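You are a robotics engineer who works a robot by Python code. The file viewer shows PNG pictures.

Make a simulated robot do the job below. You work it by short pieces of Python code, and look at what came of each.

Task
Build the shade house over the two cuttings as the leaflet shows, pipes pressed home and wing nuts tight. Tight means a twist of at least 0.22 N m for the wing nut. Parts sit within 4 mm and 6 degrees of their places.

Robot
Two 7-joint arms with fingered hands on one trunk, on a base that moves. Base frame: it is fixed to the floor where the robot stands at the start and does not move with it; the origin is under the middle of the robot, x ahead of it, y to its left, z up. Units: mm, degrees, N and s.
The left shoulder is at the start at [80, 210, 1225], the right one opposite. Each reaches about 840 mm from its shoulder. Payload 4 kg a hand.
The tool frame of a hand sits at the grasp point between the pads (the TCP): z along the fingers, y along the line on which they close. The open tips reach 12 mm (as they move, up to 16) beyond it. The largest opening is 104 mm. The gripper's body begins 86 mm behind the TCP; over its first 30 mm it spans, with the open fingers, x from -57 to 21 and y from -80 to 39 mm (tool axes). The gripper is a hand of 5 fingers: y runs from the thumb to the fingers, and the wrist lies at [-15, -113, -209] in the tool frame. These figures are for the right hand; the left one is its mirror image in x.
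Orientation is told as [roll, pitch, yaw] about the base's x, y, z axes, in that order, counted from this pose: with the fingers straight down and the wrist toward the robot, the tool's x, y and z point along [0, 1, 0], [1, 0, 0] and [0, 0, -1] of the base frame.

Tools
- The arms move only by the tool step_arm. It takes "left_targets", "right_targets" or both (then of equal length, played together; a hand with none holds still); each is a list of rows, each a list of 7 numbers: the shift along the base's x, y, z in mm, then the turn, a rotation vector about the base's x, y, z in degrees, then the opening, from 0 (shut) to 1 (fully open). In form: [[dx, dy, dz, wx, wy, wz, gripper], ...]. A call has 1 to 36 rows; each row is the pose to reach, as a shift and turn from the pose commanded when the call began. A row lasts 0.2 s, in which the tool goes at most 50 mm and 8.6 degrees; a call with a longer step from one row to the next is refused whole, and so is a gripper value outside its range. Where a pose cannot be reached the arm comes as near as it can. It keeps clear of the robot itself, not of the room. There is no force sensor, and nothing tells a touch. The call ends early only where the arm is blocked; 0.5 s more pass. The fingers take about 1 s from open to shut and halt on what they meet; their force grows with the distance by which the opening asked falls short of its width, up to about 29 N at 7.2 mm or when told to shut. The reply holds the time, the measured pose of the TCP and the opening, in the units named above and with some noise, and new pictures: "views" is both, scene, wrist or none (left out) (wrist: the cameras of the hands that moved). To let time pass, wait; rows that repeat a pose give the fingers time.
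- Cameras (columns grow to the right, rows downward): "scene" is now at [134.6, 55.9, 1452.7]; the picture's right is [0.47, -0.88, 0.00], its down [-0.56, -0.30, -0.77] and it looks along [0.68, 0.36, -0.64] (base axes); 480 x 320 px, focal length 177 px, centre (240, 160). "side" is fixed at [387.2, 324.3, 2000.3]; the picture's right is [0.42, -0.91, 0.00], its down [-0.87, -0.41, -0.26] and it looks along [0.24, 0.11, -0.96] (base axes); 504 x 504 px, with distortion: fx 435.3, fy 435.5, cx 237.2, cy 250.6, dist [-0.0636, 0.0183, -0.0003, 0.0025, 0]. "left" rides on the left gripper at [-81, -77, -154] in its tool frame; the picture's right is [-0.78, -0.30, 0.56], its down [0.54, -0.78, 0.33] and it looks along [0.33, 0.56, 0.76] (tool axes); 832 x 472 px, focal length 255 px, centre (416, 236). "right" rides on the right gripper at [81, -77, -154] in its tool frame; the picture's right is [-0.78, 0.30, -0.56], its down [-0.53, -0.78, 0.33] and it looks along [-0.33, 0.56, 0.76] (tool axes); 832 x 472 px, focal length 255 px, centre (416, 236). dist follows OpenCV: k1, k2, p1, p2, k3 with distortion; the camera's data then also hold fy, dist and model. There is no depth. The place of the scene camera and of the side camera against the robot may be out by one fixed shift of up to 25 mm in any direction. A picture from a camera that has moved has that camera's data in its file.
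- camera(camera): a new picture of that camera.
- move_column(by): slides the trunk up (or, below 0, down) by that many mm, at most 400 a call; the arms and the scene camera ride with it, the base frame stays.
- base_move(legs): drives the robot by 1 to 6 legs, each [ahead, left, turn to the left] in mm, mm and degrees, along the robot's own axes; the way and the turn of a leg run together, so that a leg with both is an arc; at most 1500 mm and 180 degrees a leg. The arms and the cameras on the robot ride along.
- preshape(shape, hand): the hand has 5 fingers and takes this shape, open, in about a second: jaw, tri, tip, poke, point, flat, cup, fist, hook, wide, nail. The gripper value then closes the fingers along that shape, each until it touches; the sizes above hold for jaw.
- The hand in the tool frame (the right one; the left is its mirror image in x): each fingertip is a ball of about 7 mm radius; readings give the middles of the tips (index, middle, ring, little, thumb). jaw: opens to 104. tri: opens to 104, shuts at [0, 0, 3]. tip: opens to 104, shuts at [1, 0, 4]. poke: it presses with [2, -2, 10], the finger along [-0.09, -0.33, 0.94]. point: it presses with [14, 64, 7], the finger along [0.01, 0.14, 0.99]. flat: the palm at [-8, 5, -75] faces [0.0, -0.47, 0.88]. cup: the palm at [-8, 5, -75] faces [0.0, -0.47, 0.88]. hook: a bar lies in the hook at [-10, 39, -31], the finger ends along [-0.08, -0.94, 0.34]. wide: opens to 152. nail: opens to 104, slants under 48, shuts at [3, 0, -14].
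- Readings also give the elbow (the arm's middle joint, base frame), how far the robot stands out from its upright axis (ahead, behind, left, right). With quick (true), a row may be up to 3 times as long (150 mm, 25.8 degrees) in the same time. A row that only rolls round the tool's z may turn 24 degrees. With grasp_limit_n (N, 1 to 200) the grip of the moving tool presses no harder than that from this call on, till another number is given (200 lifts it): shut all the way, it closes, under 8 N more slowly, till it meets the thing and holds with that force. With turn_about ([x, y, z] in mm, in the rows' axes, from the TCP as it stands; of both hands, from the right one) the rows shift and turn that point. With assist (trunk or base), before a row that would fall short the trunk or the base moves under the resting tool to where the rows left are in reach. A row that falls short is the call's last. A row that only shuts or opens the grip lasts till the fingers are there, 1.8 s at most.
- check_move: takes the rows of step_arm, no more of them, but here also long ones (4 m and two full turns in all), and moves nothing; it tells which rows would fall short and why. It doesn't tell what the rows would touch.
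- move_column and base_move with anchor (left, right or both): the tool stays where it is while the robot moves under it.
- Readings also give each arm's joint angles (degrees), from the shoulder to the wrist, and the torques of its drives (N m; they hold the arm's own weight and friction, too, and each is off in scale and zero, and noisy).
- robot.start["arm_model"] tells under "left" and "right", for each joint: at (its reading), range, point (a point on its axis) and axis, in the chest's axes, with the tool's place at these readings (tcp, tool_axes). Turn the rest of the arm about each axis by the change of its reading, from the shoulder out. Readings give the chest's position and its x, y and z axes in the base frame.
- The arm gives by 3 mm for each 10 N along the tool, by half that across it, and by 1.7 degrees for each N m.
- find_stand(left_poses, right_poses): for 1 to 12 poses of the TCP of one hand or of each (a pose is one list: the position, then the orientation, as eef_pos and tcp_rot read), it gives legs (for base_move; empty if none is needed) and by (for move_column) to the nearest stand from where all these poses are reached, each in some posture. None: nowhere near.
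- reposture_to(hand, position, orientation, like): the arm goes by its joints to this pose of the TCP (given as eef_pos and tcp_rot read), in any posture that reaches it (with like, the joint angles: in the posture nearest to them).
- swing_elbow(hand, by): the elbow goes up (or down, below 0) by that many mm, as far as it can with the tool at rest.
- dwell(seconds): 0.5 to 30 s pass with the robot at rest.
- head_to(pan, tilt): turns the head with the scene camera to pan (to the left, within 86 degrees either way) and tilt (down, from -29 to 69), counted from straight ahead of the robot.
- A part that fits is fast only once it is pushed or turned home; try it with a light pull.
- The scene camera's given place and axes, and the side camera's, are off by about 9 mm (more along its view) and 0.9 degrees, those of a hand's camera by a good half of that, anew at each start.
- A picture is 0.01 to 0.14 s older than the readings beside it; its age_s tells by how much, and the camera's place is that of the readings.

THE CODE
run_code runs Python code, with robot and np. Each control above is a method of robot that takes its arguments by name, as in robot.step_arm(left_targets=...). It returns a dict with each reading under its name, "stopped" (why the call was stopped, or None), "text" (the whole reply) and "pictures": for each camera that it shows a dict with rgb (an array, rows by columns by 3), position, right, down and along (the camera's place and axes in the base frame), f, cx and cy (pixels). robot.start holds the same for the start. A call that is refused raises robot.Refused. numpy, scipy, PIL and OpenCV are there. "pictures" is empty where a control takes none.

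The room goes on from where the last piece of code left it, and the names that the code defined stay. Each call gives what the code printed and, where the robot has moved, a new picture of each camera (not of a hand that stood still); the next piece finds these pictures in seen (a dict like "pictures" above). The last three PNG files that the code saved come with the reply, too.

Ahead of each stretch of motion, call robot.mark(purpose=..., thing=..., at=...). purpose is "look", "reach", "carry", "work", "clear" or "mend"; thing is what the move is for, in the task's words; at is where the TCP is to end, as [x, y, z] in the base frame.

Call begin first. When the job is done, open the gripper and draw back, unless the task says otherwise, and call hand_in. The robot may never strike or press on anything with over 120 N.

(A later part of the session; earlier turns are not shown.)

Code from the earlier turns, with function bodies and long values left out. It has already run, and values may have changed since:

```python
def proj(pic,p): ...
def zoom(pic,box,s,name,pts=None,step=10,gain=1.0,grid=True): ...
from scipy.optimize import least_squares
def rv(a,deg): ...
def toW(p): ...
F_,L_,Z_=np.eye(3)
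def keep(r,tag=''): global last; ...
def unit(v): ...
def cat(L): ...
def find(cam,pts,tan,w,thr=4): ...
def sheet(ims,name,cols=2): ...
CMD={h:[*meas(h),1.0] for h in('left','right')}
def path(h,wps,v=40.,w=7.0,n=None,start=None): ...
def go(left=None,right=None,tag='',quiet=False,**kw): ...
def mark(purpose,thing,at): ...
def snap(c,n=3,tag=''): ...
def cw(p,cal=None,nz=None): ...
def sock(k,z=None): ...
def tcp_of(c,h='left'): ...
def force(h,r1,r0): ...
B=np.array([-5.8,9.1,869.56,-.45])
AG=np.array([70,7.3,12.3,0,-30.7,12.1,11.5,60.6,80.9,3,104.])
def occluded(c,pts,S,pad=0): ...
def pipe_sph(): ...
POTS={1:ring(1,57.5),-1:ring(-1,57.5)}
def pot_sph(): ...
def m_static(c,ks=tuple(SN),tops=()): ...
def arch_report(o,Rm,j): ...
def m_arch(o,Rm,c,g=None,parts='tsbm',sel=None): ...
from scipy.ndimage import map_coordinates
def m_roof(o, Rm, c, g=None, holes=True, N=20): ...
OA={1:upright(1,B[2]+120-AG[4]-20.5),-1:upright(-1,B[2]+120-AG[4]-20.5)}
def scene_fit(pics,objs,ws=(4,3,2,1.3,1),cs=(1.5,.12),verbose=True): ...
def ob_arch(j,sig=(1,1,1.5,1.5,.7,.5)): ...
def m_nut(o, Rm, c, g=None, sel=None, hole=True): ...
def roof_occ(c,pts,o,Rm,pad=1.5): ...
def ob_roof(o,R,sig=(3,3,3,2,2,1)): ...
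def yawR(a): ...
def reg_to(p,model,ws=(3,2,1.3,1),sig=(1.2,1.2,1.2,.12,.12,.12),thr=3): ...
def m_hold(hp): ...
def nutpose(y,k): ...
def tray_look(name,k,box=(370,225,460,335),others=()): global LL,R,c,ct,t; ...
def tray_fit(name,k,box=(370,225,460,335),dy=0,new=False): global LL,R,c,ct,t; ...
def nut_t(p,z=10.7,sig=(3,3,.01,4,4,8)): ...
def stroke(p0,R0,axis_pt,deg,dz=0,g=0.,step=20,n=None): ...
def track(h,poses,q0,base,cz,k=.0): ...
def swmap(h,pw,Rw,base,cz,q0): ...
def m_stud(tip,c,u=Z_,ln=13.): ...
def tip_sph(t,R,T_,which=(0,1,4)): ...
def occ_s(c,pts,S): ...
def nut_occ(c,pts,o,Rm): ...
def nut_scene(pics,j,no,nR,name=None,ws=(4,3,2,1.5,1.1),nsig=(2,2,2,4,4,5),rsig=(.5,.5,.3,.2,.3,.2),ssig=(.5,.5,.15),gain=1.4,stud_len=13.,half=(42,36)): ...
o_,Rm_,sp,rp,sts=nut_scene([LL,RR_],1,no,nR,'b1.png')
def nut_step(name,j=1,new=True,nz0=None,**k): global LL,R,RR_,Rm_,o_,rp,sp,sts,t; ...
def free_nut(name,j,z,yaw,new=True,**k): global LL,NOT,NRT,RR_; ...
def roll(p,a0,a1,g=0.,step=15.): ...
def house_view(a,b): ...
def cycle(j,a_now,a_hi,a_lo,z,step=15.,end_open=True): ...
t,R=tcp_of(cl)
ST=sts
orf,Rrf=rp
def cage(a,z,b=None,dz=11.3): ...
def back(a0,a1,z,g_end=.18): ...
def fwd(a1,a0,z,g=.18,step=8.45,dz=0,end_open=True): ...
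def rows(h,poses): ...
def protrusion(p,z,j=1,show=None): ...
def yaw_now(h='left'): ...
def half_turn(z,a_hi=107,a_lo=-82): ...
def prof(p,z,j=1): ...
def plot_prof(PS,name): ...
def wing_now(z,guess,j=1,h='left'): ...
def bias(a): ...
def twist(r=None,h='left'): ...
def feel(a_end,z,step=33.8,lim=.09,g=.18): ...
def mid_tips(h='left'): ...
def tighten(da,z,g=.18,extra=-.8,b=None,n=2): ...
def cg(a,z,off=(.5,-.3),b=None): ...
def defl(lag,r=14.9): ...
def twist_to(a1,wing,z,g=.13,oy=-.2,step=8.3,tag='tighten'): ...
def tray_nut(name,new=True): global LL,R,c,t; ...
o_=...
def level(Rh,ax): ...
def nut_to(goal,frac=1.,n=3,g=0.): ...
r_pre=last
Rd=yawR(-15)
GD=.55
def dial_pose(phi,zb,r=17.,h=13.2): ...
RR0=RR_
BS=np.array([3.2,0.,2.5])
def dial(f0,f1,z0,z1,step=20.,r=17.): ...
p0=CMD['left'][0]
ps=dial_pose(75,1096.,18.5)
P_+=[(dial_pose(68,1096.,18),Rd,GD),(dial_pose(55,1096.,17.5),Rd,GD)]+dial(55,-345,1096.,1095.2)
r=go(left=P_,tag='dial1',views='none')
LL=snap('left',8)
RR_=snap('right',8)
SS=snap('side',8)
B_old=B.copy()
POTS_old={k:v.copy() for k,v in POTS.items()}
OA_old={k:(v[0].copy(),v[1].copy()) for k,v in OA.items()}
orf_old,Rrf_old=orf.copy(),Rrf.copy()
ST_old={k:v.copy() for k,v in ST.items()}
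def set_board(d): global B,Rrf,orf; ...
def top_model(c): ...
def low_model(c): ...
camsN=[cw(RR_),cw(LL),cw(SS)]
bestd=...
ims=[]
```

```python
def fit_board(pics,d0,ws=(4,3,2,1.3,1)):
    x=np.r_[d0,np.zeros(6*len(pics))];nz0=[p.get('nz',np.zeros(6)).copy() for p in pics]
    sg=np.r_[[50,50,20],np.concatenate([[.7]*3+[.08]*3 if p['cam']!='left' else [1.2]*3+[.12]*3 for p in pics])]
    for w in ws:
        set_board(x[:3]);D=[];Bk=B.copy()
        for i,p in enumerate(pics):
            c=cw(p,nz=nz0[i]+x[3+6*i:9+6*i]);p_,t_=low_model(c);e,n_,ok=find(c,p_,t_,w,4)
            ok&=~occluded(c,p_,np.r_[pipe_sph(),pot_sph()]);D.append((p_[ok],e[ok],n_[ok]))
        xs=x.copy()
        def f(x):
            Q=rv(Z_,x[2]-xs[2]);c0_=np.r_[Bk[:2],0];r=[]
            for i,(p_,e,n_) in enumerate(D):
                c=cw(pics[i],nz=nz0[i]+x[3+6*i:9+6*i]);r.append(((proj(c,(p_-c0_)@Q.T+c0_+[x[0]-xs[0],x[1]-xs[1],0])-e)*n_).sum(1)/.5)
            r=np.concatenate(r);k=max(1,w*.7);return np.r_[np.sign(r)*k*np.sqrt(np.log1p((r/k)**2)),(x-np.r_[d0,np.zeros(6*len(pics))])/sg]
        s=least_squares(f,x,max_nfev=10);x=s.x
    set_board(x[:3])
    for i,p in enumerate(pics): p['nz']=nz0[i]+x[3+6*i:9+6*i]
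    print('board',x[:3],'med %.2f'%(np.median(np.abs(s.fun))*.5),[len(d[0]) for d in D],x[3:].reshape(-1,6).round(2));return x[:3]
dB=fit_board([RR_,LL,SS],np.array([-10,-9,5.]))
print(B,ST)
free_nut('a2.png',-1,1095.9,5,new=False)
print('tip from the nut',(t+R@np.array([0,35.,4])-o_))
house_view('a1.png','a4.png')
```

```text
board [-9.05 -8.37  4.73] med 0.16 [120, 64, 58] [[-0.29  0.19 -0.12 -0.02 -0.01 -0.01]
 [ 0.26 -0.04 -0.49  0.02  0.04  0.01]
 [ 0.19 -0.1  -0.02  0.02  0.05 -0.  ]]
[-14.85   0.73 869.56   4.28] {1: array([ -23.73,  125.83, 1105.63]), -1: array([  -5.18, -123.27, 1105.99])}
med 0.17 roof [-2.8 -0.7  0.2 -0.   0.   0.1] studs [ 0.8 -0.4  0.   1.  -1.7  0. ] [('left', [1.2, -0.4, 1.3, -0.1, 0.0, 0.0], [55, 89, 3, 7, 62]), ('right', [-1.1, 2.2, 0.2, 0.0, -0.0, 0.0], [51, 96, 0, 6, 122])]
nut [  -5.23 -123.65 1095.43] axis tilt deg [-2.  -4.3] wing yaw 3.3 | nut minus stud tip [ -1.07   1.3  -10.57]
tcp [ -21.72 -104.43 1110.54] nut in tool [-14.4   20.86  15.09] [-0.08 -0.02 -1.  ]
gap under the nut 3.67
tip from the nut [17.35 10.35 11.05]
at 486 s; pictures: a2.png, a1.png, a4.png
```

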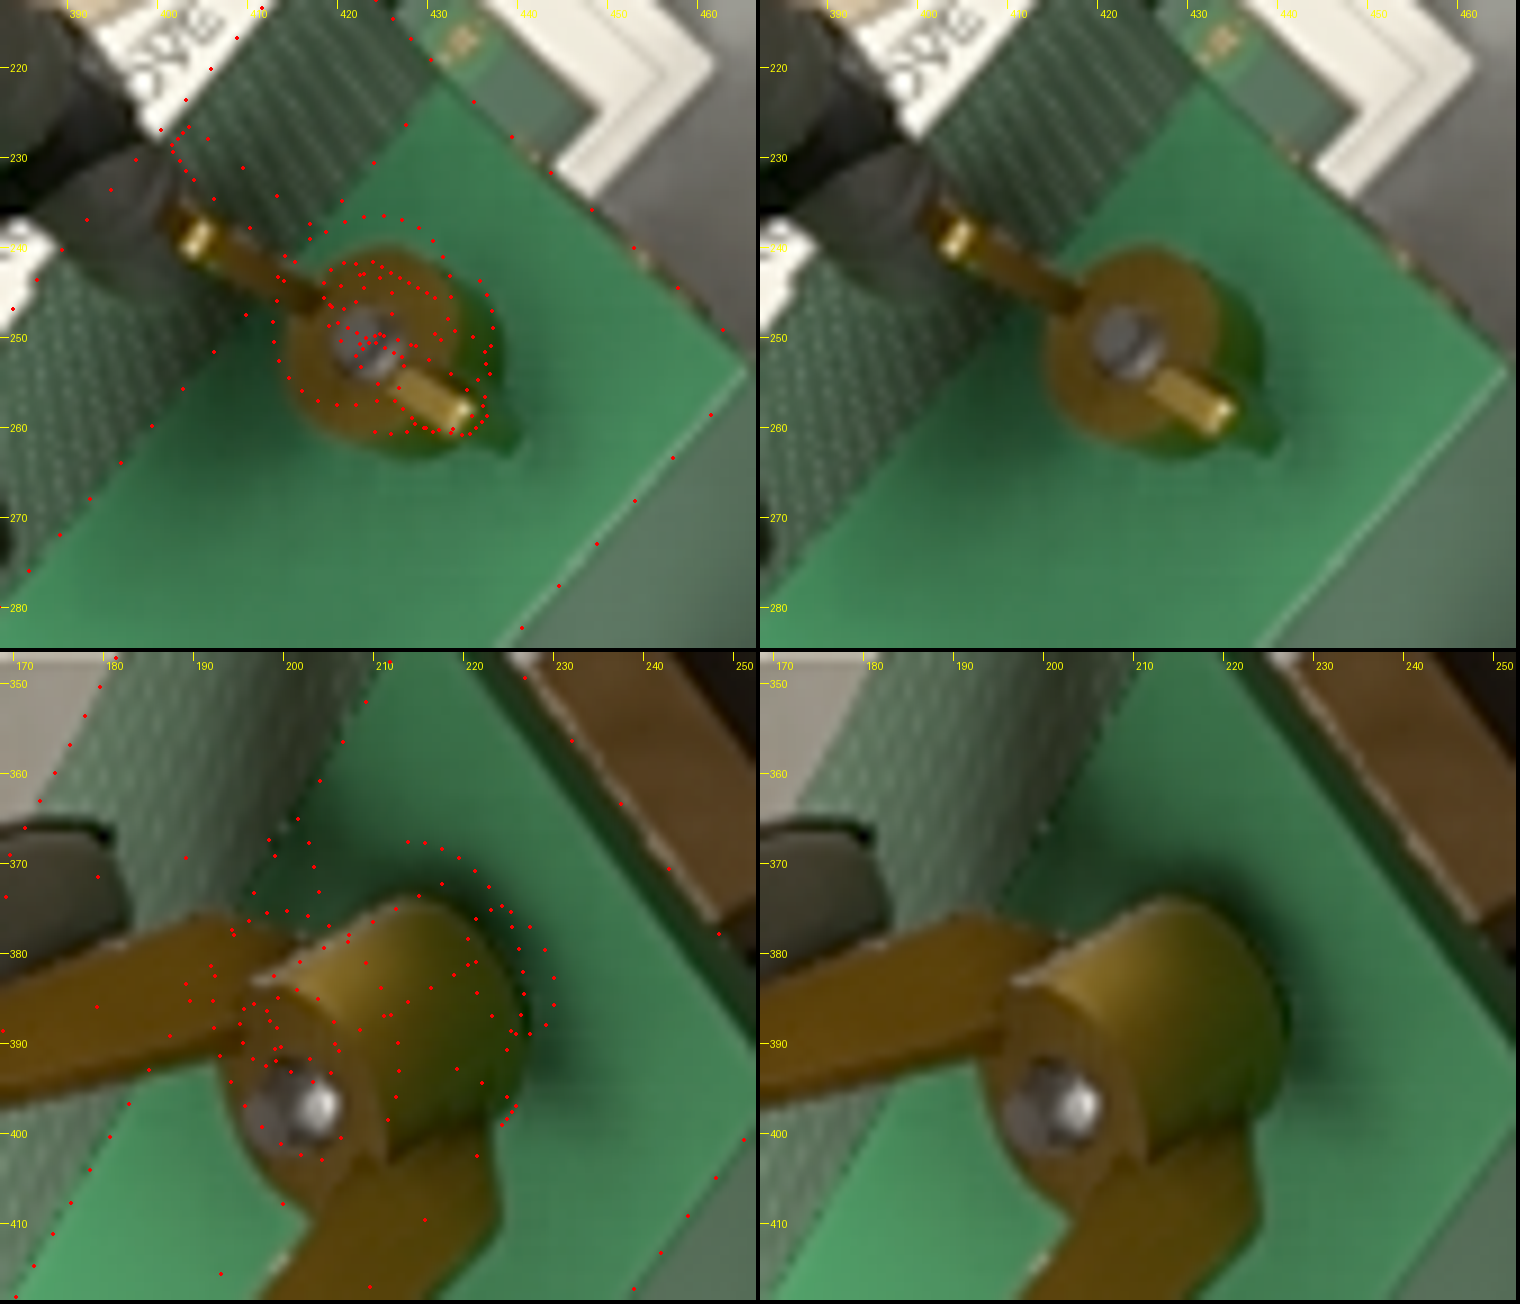

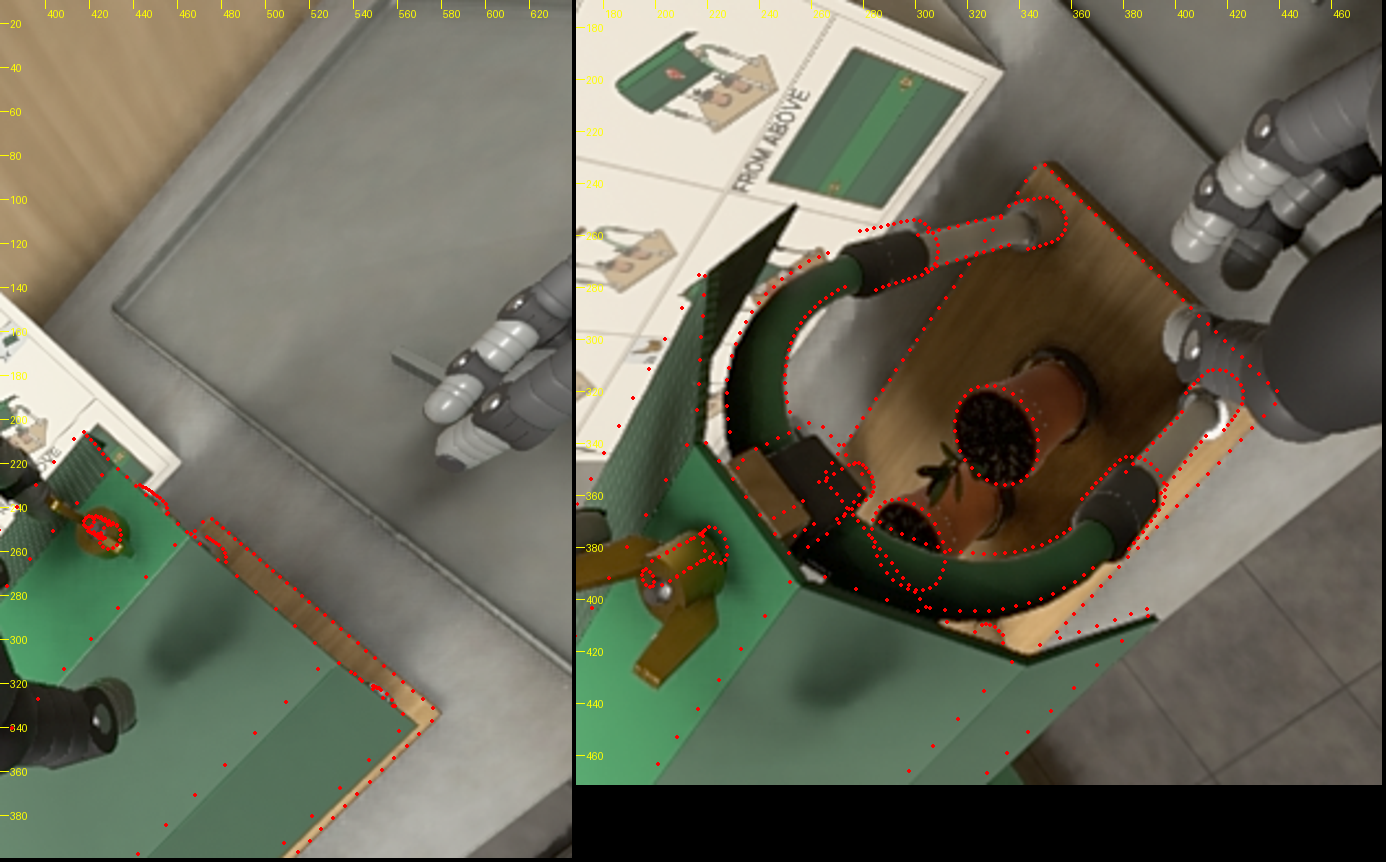

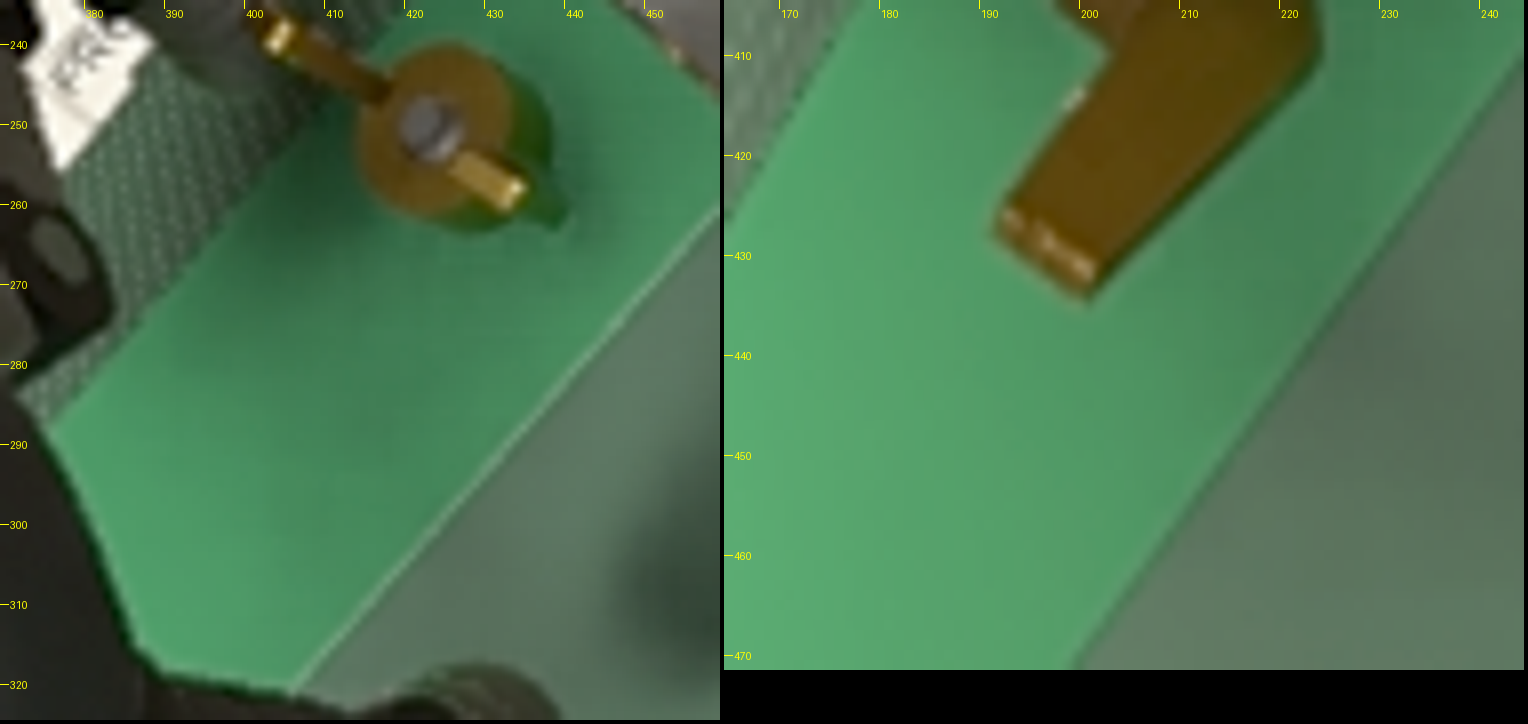

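```python
orf=rp[0].copy();Rrf=rp[1].copy();ST[-1]=ST[-1]+[-2.8,-.7,0];ST[1]=ST[1]+[-2.8,-.7,0]
free_nut('a2.png',-1,1095.2,20,new=False)
print('tip from the nut',(t+R@np.array([0,35.,4])-o_))
print(AG)
```

```text
med 0.17 roof [-0.1 -0.1  0.2  0.   0.   0. ] studs [ 0.5 -0.3 -0.  -0.2  0.7  0. ] [('left', [1.3, -0.4, 0.8, -0.1, -0.0, 0.0], [74, 89, 2, 12, 65]), ('right', [-0.9, 2.1, -0.1, 0.0, -0.0, 0.0], [57, 95, 0, 12, 123])]
nut [  -7.83 -122.76 1094.97] axis tilt deg [-3.3 -3.4] wing yaw 17.8 | nut minus stud tip [  0.32   0.49 -11.04]
tcp [ -21.93 -104.54 1111.  ] nut in tool [-14.04  18.28  16.01] [-0.07 -0.04 -1.  ]
gap under the nut 2.98
tip from the nut [19.75  9.35 11.98]
[ 70.    7.3  12.3   0.  -30.7  12.1  11.5  60.6  80.9   3.  104. ]
at 486 s; pictures: a2.png
```

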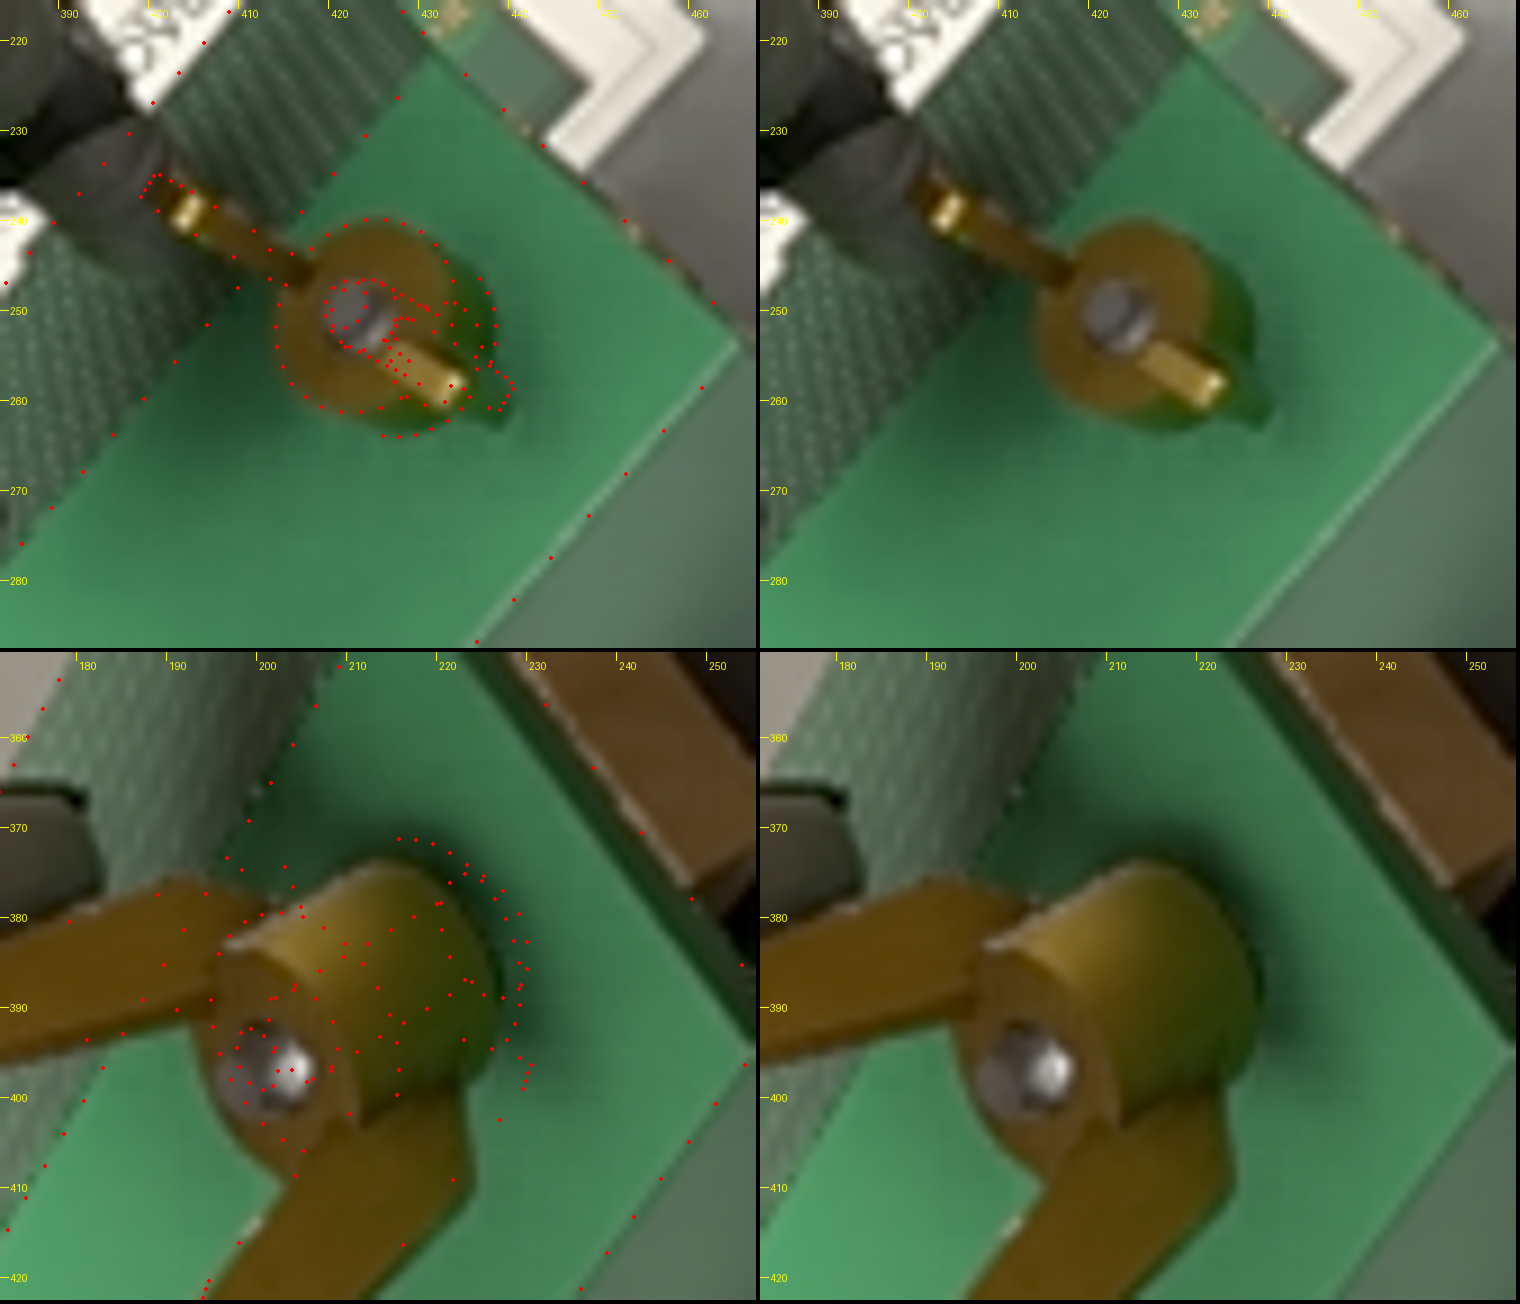

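```python
def ob_nut(o,R,sig=(2,2,1.5,.7,.7,8)): return dict(o=o,R=R,sig=np.array(sig,float),model=lambda o,R,c,sel:m_nut(o,R,c,sel=sel.setdefault('nut',{})),occ=lambda c,pts,o,R:occluded(c,pts,np.array([[*(o+R@[0,0,4]),8.]])))
def whole(name,z,yaw,new=True,xy=None,ws=(4,3,2,1.3,1),arch=True):
    global LL,RR_,orf,Rrf,N2,t,R
    if new:
        nzr=RR_['nz'].copy();LL=snap('left',12);RR_=snap('right',16);RR_['nz']=nzr
    o0_=np.r_[ST[-1][:2] if xy is None else xy,z]
    objs=[ob_roof(orf,Rrf),ob_nut(o0_,rv(Z_,yaw))]+([ob_arch(-1,(2,2,1.5,1.5,1.2,.8))] if arch else [])
    out=scene_fit([LL,RR_],objs,ws=ws);(orf,Rrf),N2=out[:2];t,R=tcp_of(cw(LL))
    if arch: OA[-1]=out[2];arch_report(*OA[-1],-1)
    hole=orf+Rrf@[0,-125,0]
    print('nut',N2[0],'wing yaw %.1f'%np.degrees(np.arctan2(N2[1][1,0],N2[1][0,0])),'gap %.2f'%(N2[0][2]-hole[2]),'roof in board',rv(Z_,-B[3])@(orf-B[:3]),'tcp',t,'nut in tool',R.T@(N2[0]-t),'bias',t-CMD['left'][0])
    ims=[]
    for p,s_,hw in((LL,8,42),(RR_,7,48)):
        c=cw(p);u,v=proj(c,(N2[0]+[0,0,8])[None])[0];bx=(u-hw,v-hw*.85,u+hw,v+hw*.85)
        ims+=[zoom(c,bx,s_,None,pts=proj(c,np.r_[m_nut(*N2,c)[0],m_roof(orf,Rrf,c)[0]]),gain=1.5),zoom(c,bx,s_,None,gain=1.5)]
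    sheet(ims,name)
whole('a1.png',1096.,19,new=False,xy=[-8.6,-123.2])
c=cw(RR_);zoom(c,(200,215,440,430),6,'a2.png',pts=proj(c,np.r_[m_arch(*OA[-1],c)[0],low_model(c)[0]]),gain=1.6,step=20)
```

```text
med 0.22 [[0.4, -0.5, 0.5, -0.3, 0.1, -0.2], [-0.3, -0.4, 1.8, 0.3, -0.9, -5.6], [-1.5, 2.9, 0.2, -0.7, 1.4, 1.1]] [('left', [0.8, -1.5, -0.3, -0.2, -0.1, 0.0], [57, 85, 28, 0]), ('right', [-1.2, 2.3, -1.0, 0.0, 0.0, 0.1], [127, 76, 65, 107])]
FR mouth minus pipe top [ -0.58  -1.09 -18.32]
BR mouth minus pipe top [ -0.74   1.04 -21.26]
turn needed [ 1.73 -1.06 -0.89]
nut [  -8.94 -123.6  1097.85] wing yaw 13.4 gap 4.93 roof in board [ -2.66   0.64 222.81] tcp [ -21.81 -104.94 1112.41] nut in tool [-14.81  17.21  14.51] bias [ 5.54 -2.76  2.61]
at 486 s; pictures: a1.png, a2.png
```

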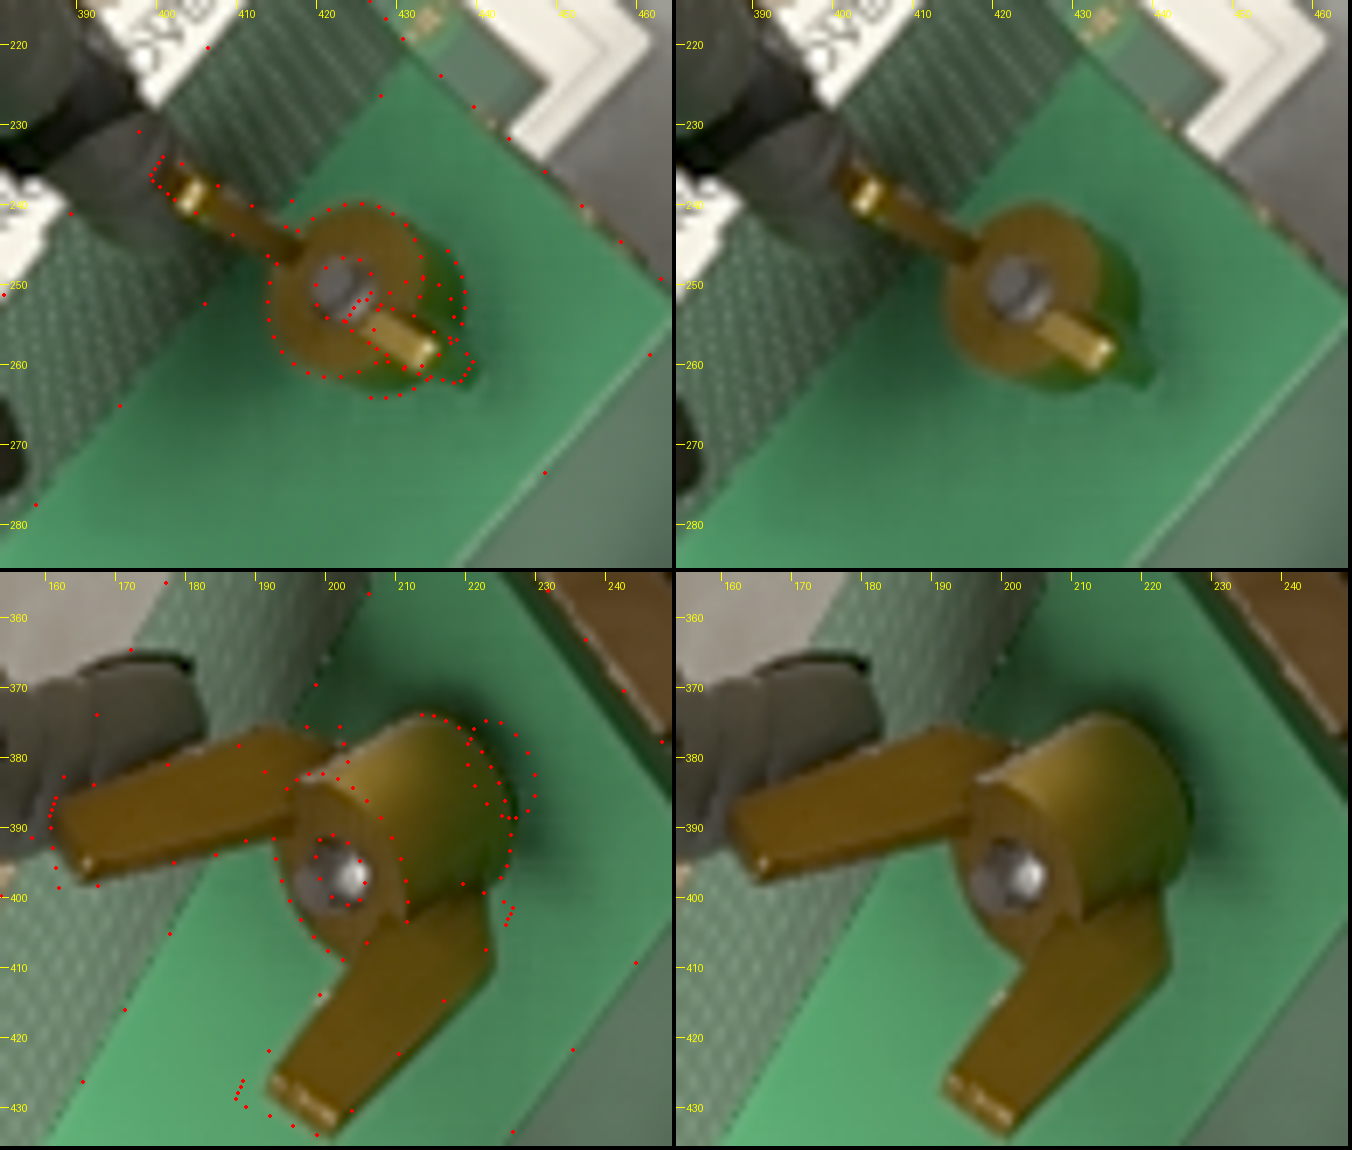

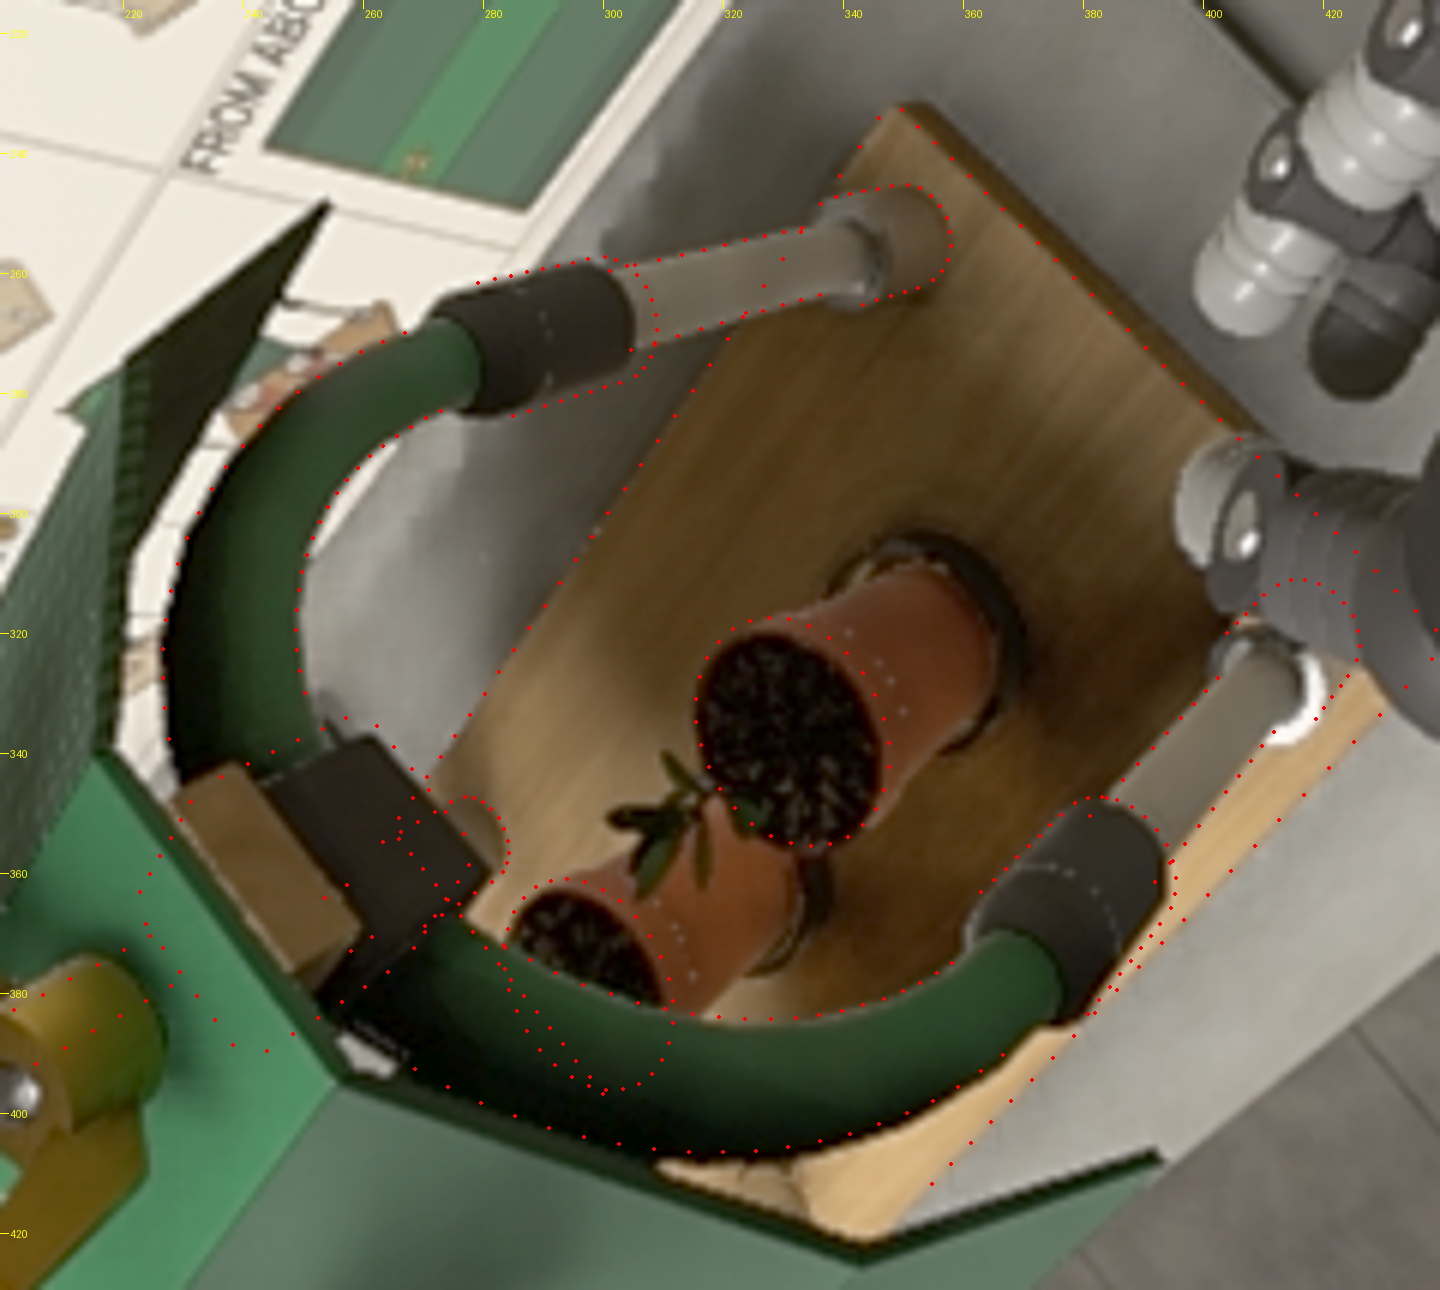

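```python
def sleeve_prof(p,k,r_=12.3,hs=np.arange(80,150,.25)):
    c=cw(p);d=c['position']-sock(k,100);d[2]=0;d=unit(d);e_=np.cross(Z_,d);a=p['rgb'].astype(float);out=0
    for an in(-.25,0,.25):
        u=proj(c,np.array([sock(k,h)+r_*(d*np.cos(an)+e_*np.sin(an)) for h in hs]));out=out+np.stack([map_coordinates(a[...,i],[u[:,1],u[:,0]],order=3) for i in range(3)],-1)/3
    return hs,out
def sleeve_h(p,k):
    hs,pr=sleeve_prof(p,k);y=pr.sum(1)/3;hi=np.median(y[(hs>84)&(hs<92)]);lo=np.median(y[(hs>110)&(hs<116)]);m=(hi+lo)/2
    i=np.where((hs>92)&(y<m))[0][0];return round(hs[i-1]+.25*(y[i-1]-m)/(y[i-1]-y[i]),2),round(hi),round(lo)
keepS=(orf.copy(),Rrf.copy(),dict(OA),dict(ST))
def restore(): 
    global orf,Rrf
    orf,Rrf=keepS[0].copy(),keepS[1].copy();OA.update(keepS[2]);ST.update(keepS[3])
set_board([0,0,0]);pa=dict(RR0);pa['nz']=RR0['nz'].copy();reg_to(pa,low_model,sig=(2,2,2,.2,.2,.2))
print('before',[(k,sleeve_h(pa,k)) for k in('FR','BR')]);im0=zoom(cw(pa),(200,215,440,430),3.2,None,pts=proj(cw(pa),low_model(cw(pa))[0]),gain=1.6,step=20)
set_board(dB);pb=dict(RR_);reg_to(pb,low_model,sig=(2,2,2,.2,.2,.2))
print('after',[(k,sleeve_h(pb,k)) for k in('FR','BR')]);im1=zoom(cw(pb),(200,215,440,430),3.2,None,pts=proj(cw(pb),low_model(cw(pb))[0]),gain=1.6,step=20)
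restore();sheet([im0,im1],'a1.png')
```

```text
reg right [ 2.61  1.11  5.35  0.   -0.74 -0.3 ] n 177 med 0.38
before [('FR', (np.float64(96.45), 59, 14)), ('BR', (np.float64(98.56), 57, 12))]
reg right [ 1.26  0.19  4.4  -0.22 -0.54 -0.22] n 158 med 0.30
after [('FR', (np.float64(97.74), 60, 15)), ('BR', (np.float64(102.43), 54, 12))]
at 486 s; pictures: a1.png
```

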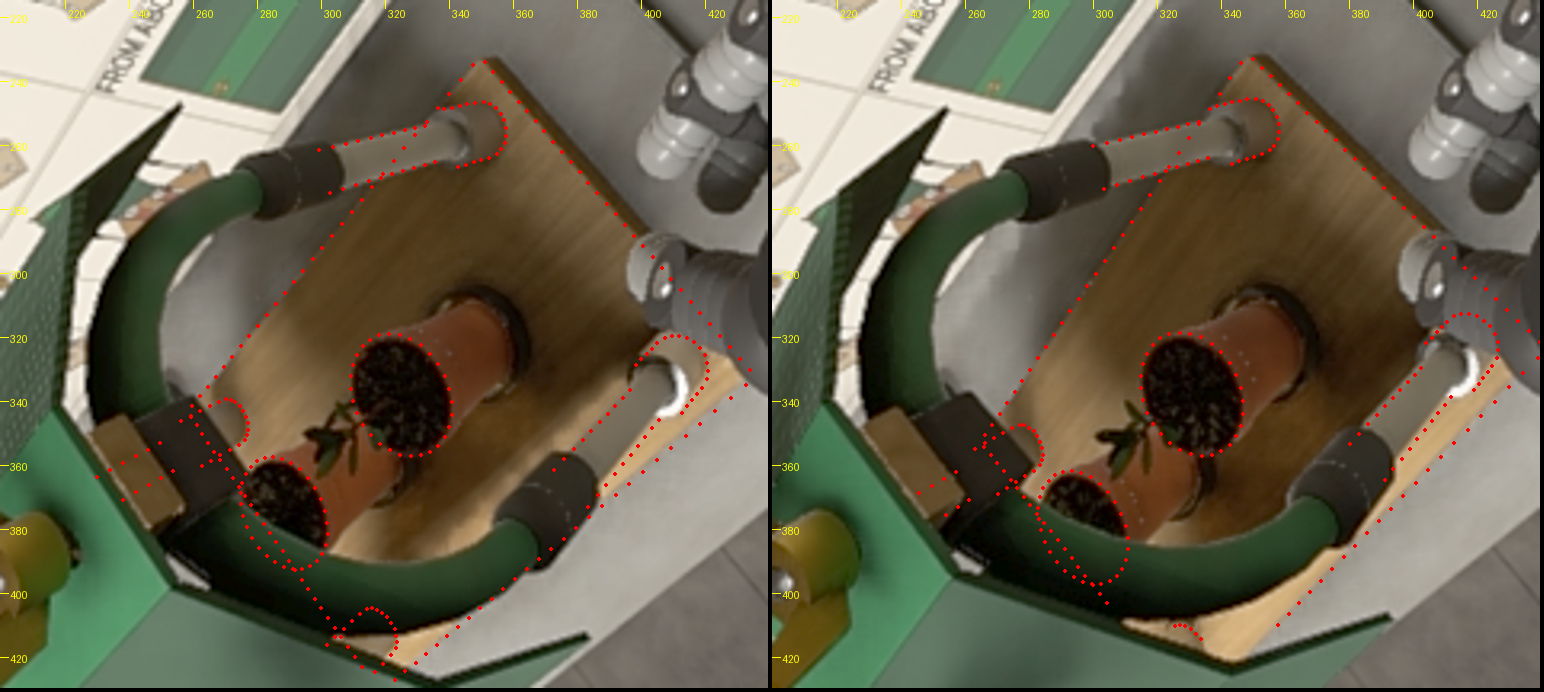

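```python
CEN=np.array([-6.2,-123.4])
def bias(a): return np.array([3.2,0.,2.5])
p0=CMD['left'][0];ps=cg(53,1110.8)
P_=path('left',[(p0+[9,1,0],Rd,GD),((p0+[9,1,0])*.35+ps*.65,yawR(15),.5),(ps,yawR(53),.46)],v=7,w=8)
print(len(P_));mark('mend','second wing nut',ps+bias(53));r=go(left=P_,tag='to cage',views='none')
print(r['left_fingertips'][0],r['left_fingertips'][4],r['left_joint torques'],toW(r['left_elbow']))
whole('a2.png',1096.,15,xy=[-6.5,-123.4],arch=False)
pb=dict(RR_);reg_to(pb,low_model,sig=(2,2,2,.2,.2,.2));print([(k,sleeve_h(pb,k)) for k in('FR','BR')])
```

```text
14
left at [  -5.92 -123.81 1110.4 ] off [ 2.9  -0.35  2.1 ] rot off [-0.1  0.2 -0. ] open 48.0 q [-50, 41, 22, 67, -51, -98, 74]
[0.1, 30.9, 4.1] [-0.2, -32.9, 2.9] [1.08, 12.74, -1.15, 6.39, -1.16, 0.08, 0.18] [-337.12  -72.5  1218.6 ]
med 0.23 [[0.7, 0.6, -0.8, 0.2, -0.0, 0.4], [0.3, -1.7, -0.4, -0.3, -0.3, -3.6]] [('left', [-1.0, 1.2, 0.6, -0.2, -0.1, 0.1], [85, 50, 0]), ('right', [0.2, 1.2, 0.1, 0.0, -0.1, -0.1], [92, 59, 41])]
nut [  -6.24 -125.07 1095.61] wing yaw 11.4 gap 4.07 roof in board [ -1.89   1.17 221.97] tcp [  -5.99 -123.84 1109.63] nut in tool [-0.58 -1.07 14.03] bias [ 2.83 -0.38  1.33]
reg right [ 1.57 -0.7   5.14 -0.28 -0.54 -0.18] n 126 med 0.40
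[('FR', (np.float64(97.51), 57, 14)), ('BR', (np.float64(98.36), 48, 10))]
at 489 s; pictures: scene, left, side, a2.png
```

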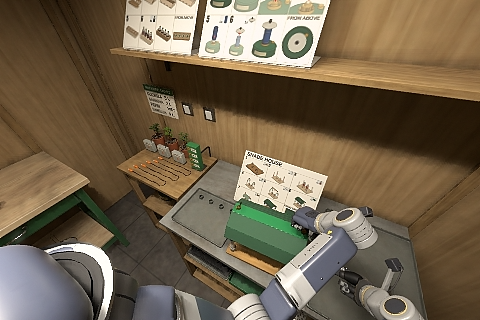

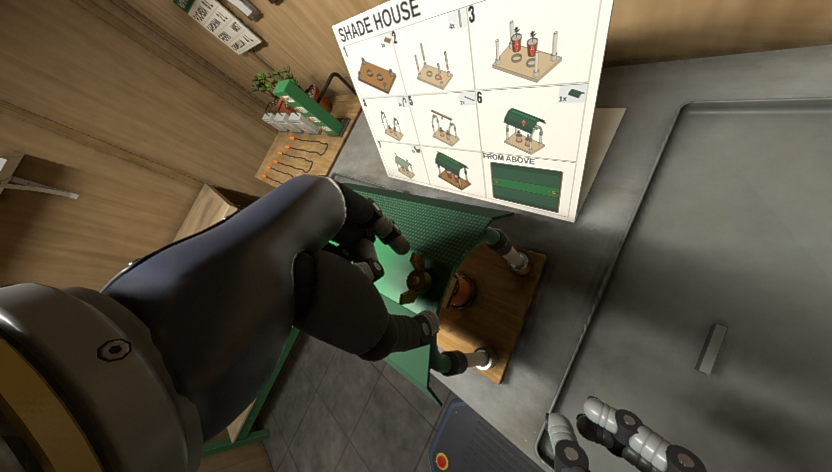

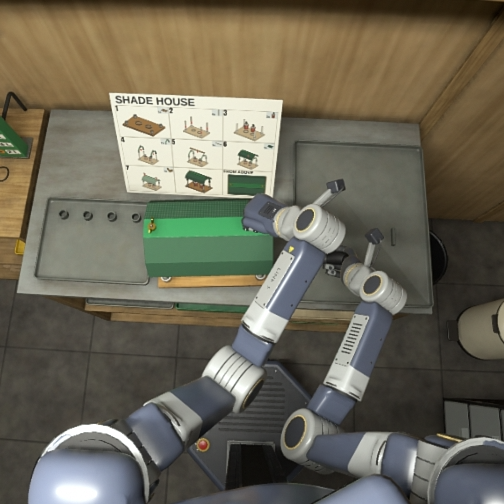

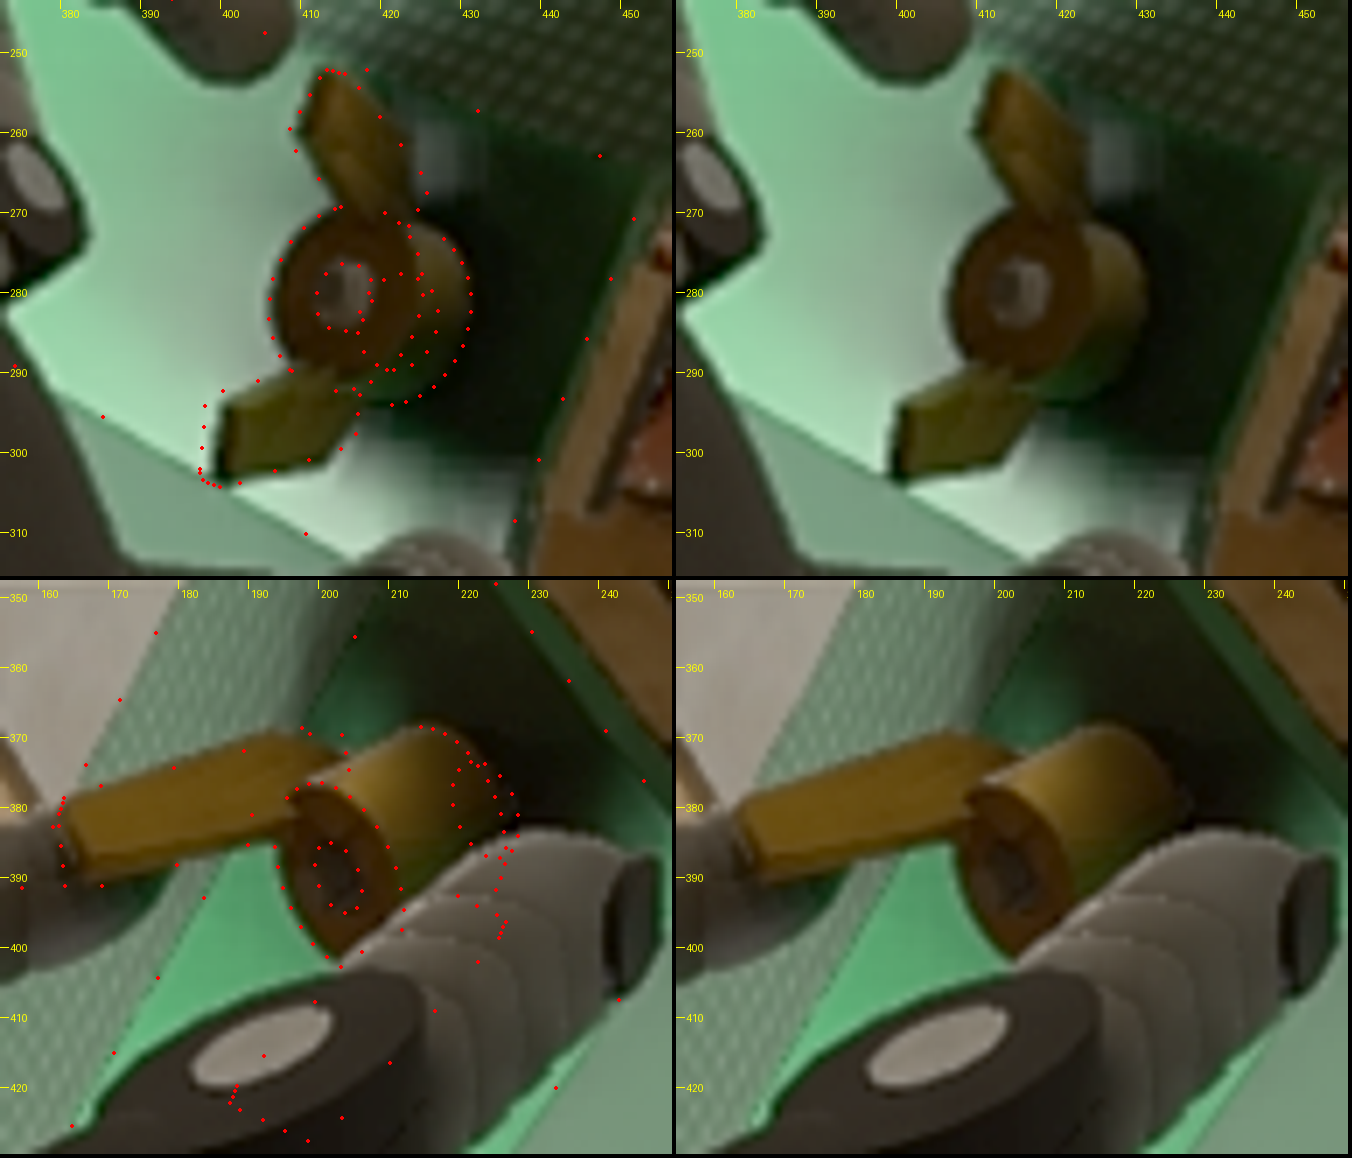

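```python
CEN=np.array([-6.3,-124.3])
def bias(a): return np.array([3.0,-.3,2.2])
ZT=1110.3
def fwd2(a1,a0,z1,z0,g=.18,step=8.45,end_open=True):
    n=int(np.ceil((a1-a0)/step));P_=[(cg(a,z1+(z0-z1)*(k+1)/n,(.1,-.5)),yawR(a),g) for k,a in enumerate(np.linspace(a1,a0,n+1)[1:])]
    return P_+([P_[-1],(P_[-1][0],P_[-1][1],.46)] if end_open else [])
ps=cg(53,ZT,(.1,-.5))
P_=[(ps,yawR(53),.46),(ps,yawR(53),.18)]+fwd2(53,-14,ZT,ZT,end_open=False)
mark('work','second wing nut',ps+bias(0));r=go(left=P_,tag='n2 turn1',views='none',grasp_limit_n=20)
print('twist %.2f'%twist(),r['left_fingertips'][0],r['left_fingertips'][4],r['left_joint torques'])
whole('a1.png',1095.7,-43,xy=CEN,arch=False)
```

```text
left at [  -6.31 -123.44 1110.8 ] off [2.53 0.78 2.7 ] rot off [ 0.19  0.36 -0.  ] open 16.7 q [-39, 26, 19, 90, -11, -78, 3]
twist 0.03 [-0.8, 15.3, 3.9] [-0.9, -16.3, 3.1] [1.29, 9.92, -0.19, 7.72, 0.23, 0.69, 0.18]
med 0.18 [[0.7, -0.2, -0.2, -0.3, 0.1, -0.1], [0.7, -2.3, 0.4, 0.1, -0.5, 5.5]] [('left', [-0.9, -0.2, 0.9, 0.0, 0.0, -0.1], [81, 68, 0]), ('right', [-0.8, 1.1, 0.1, -0.0, -0.1, -0.1], [110, 77, 52])]
nut [  -5.55 -126.65 1096.07] wing yaw -37.5 gap 4.06 roof in board [ -1.16   0.95 221.77] tcp [  -4.63 -124.78 1110.51] nut in tool [-2.03 -0.37 14.44] bias [ 4.21 -0.56  2.41]
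at 492 s; pictures: scene, left, side, a1.png
```

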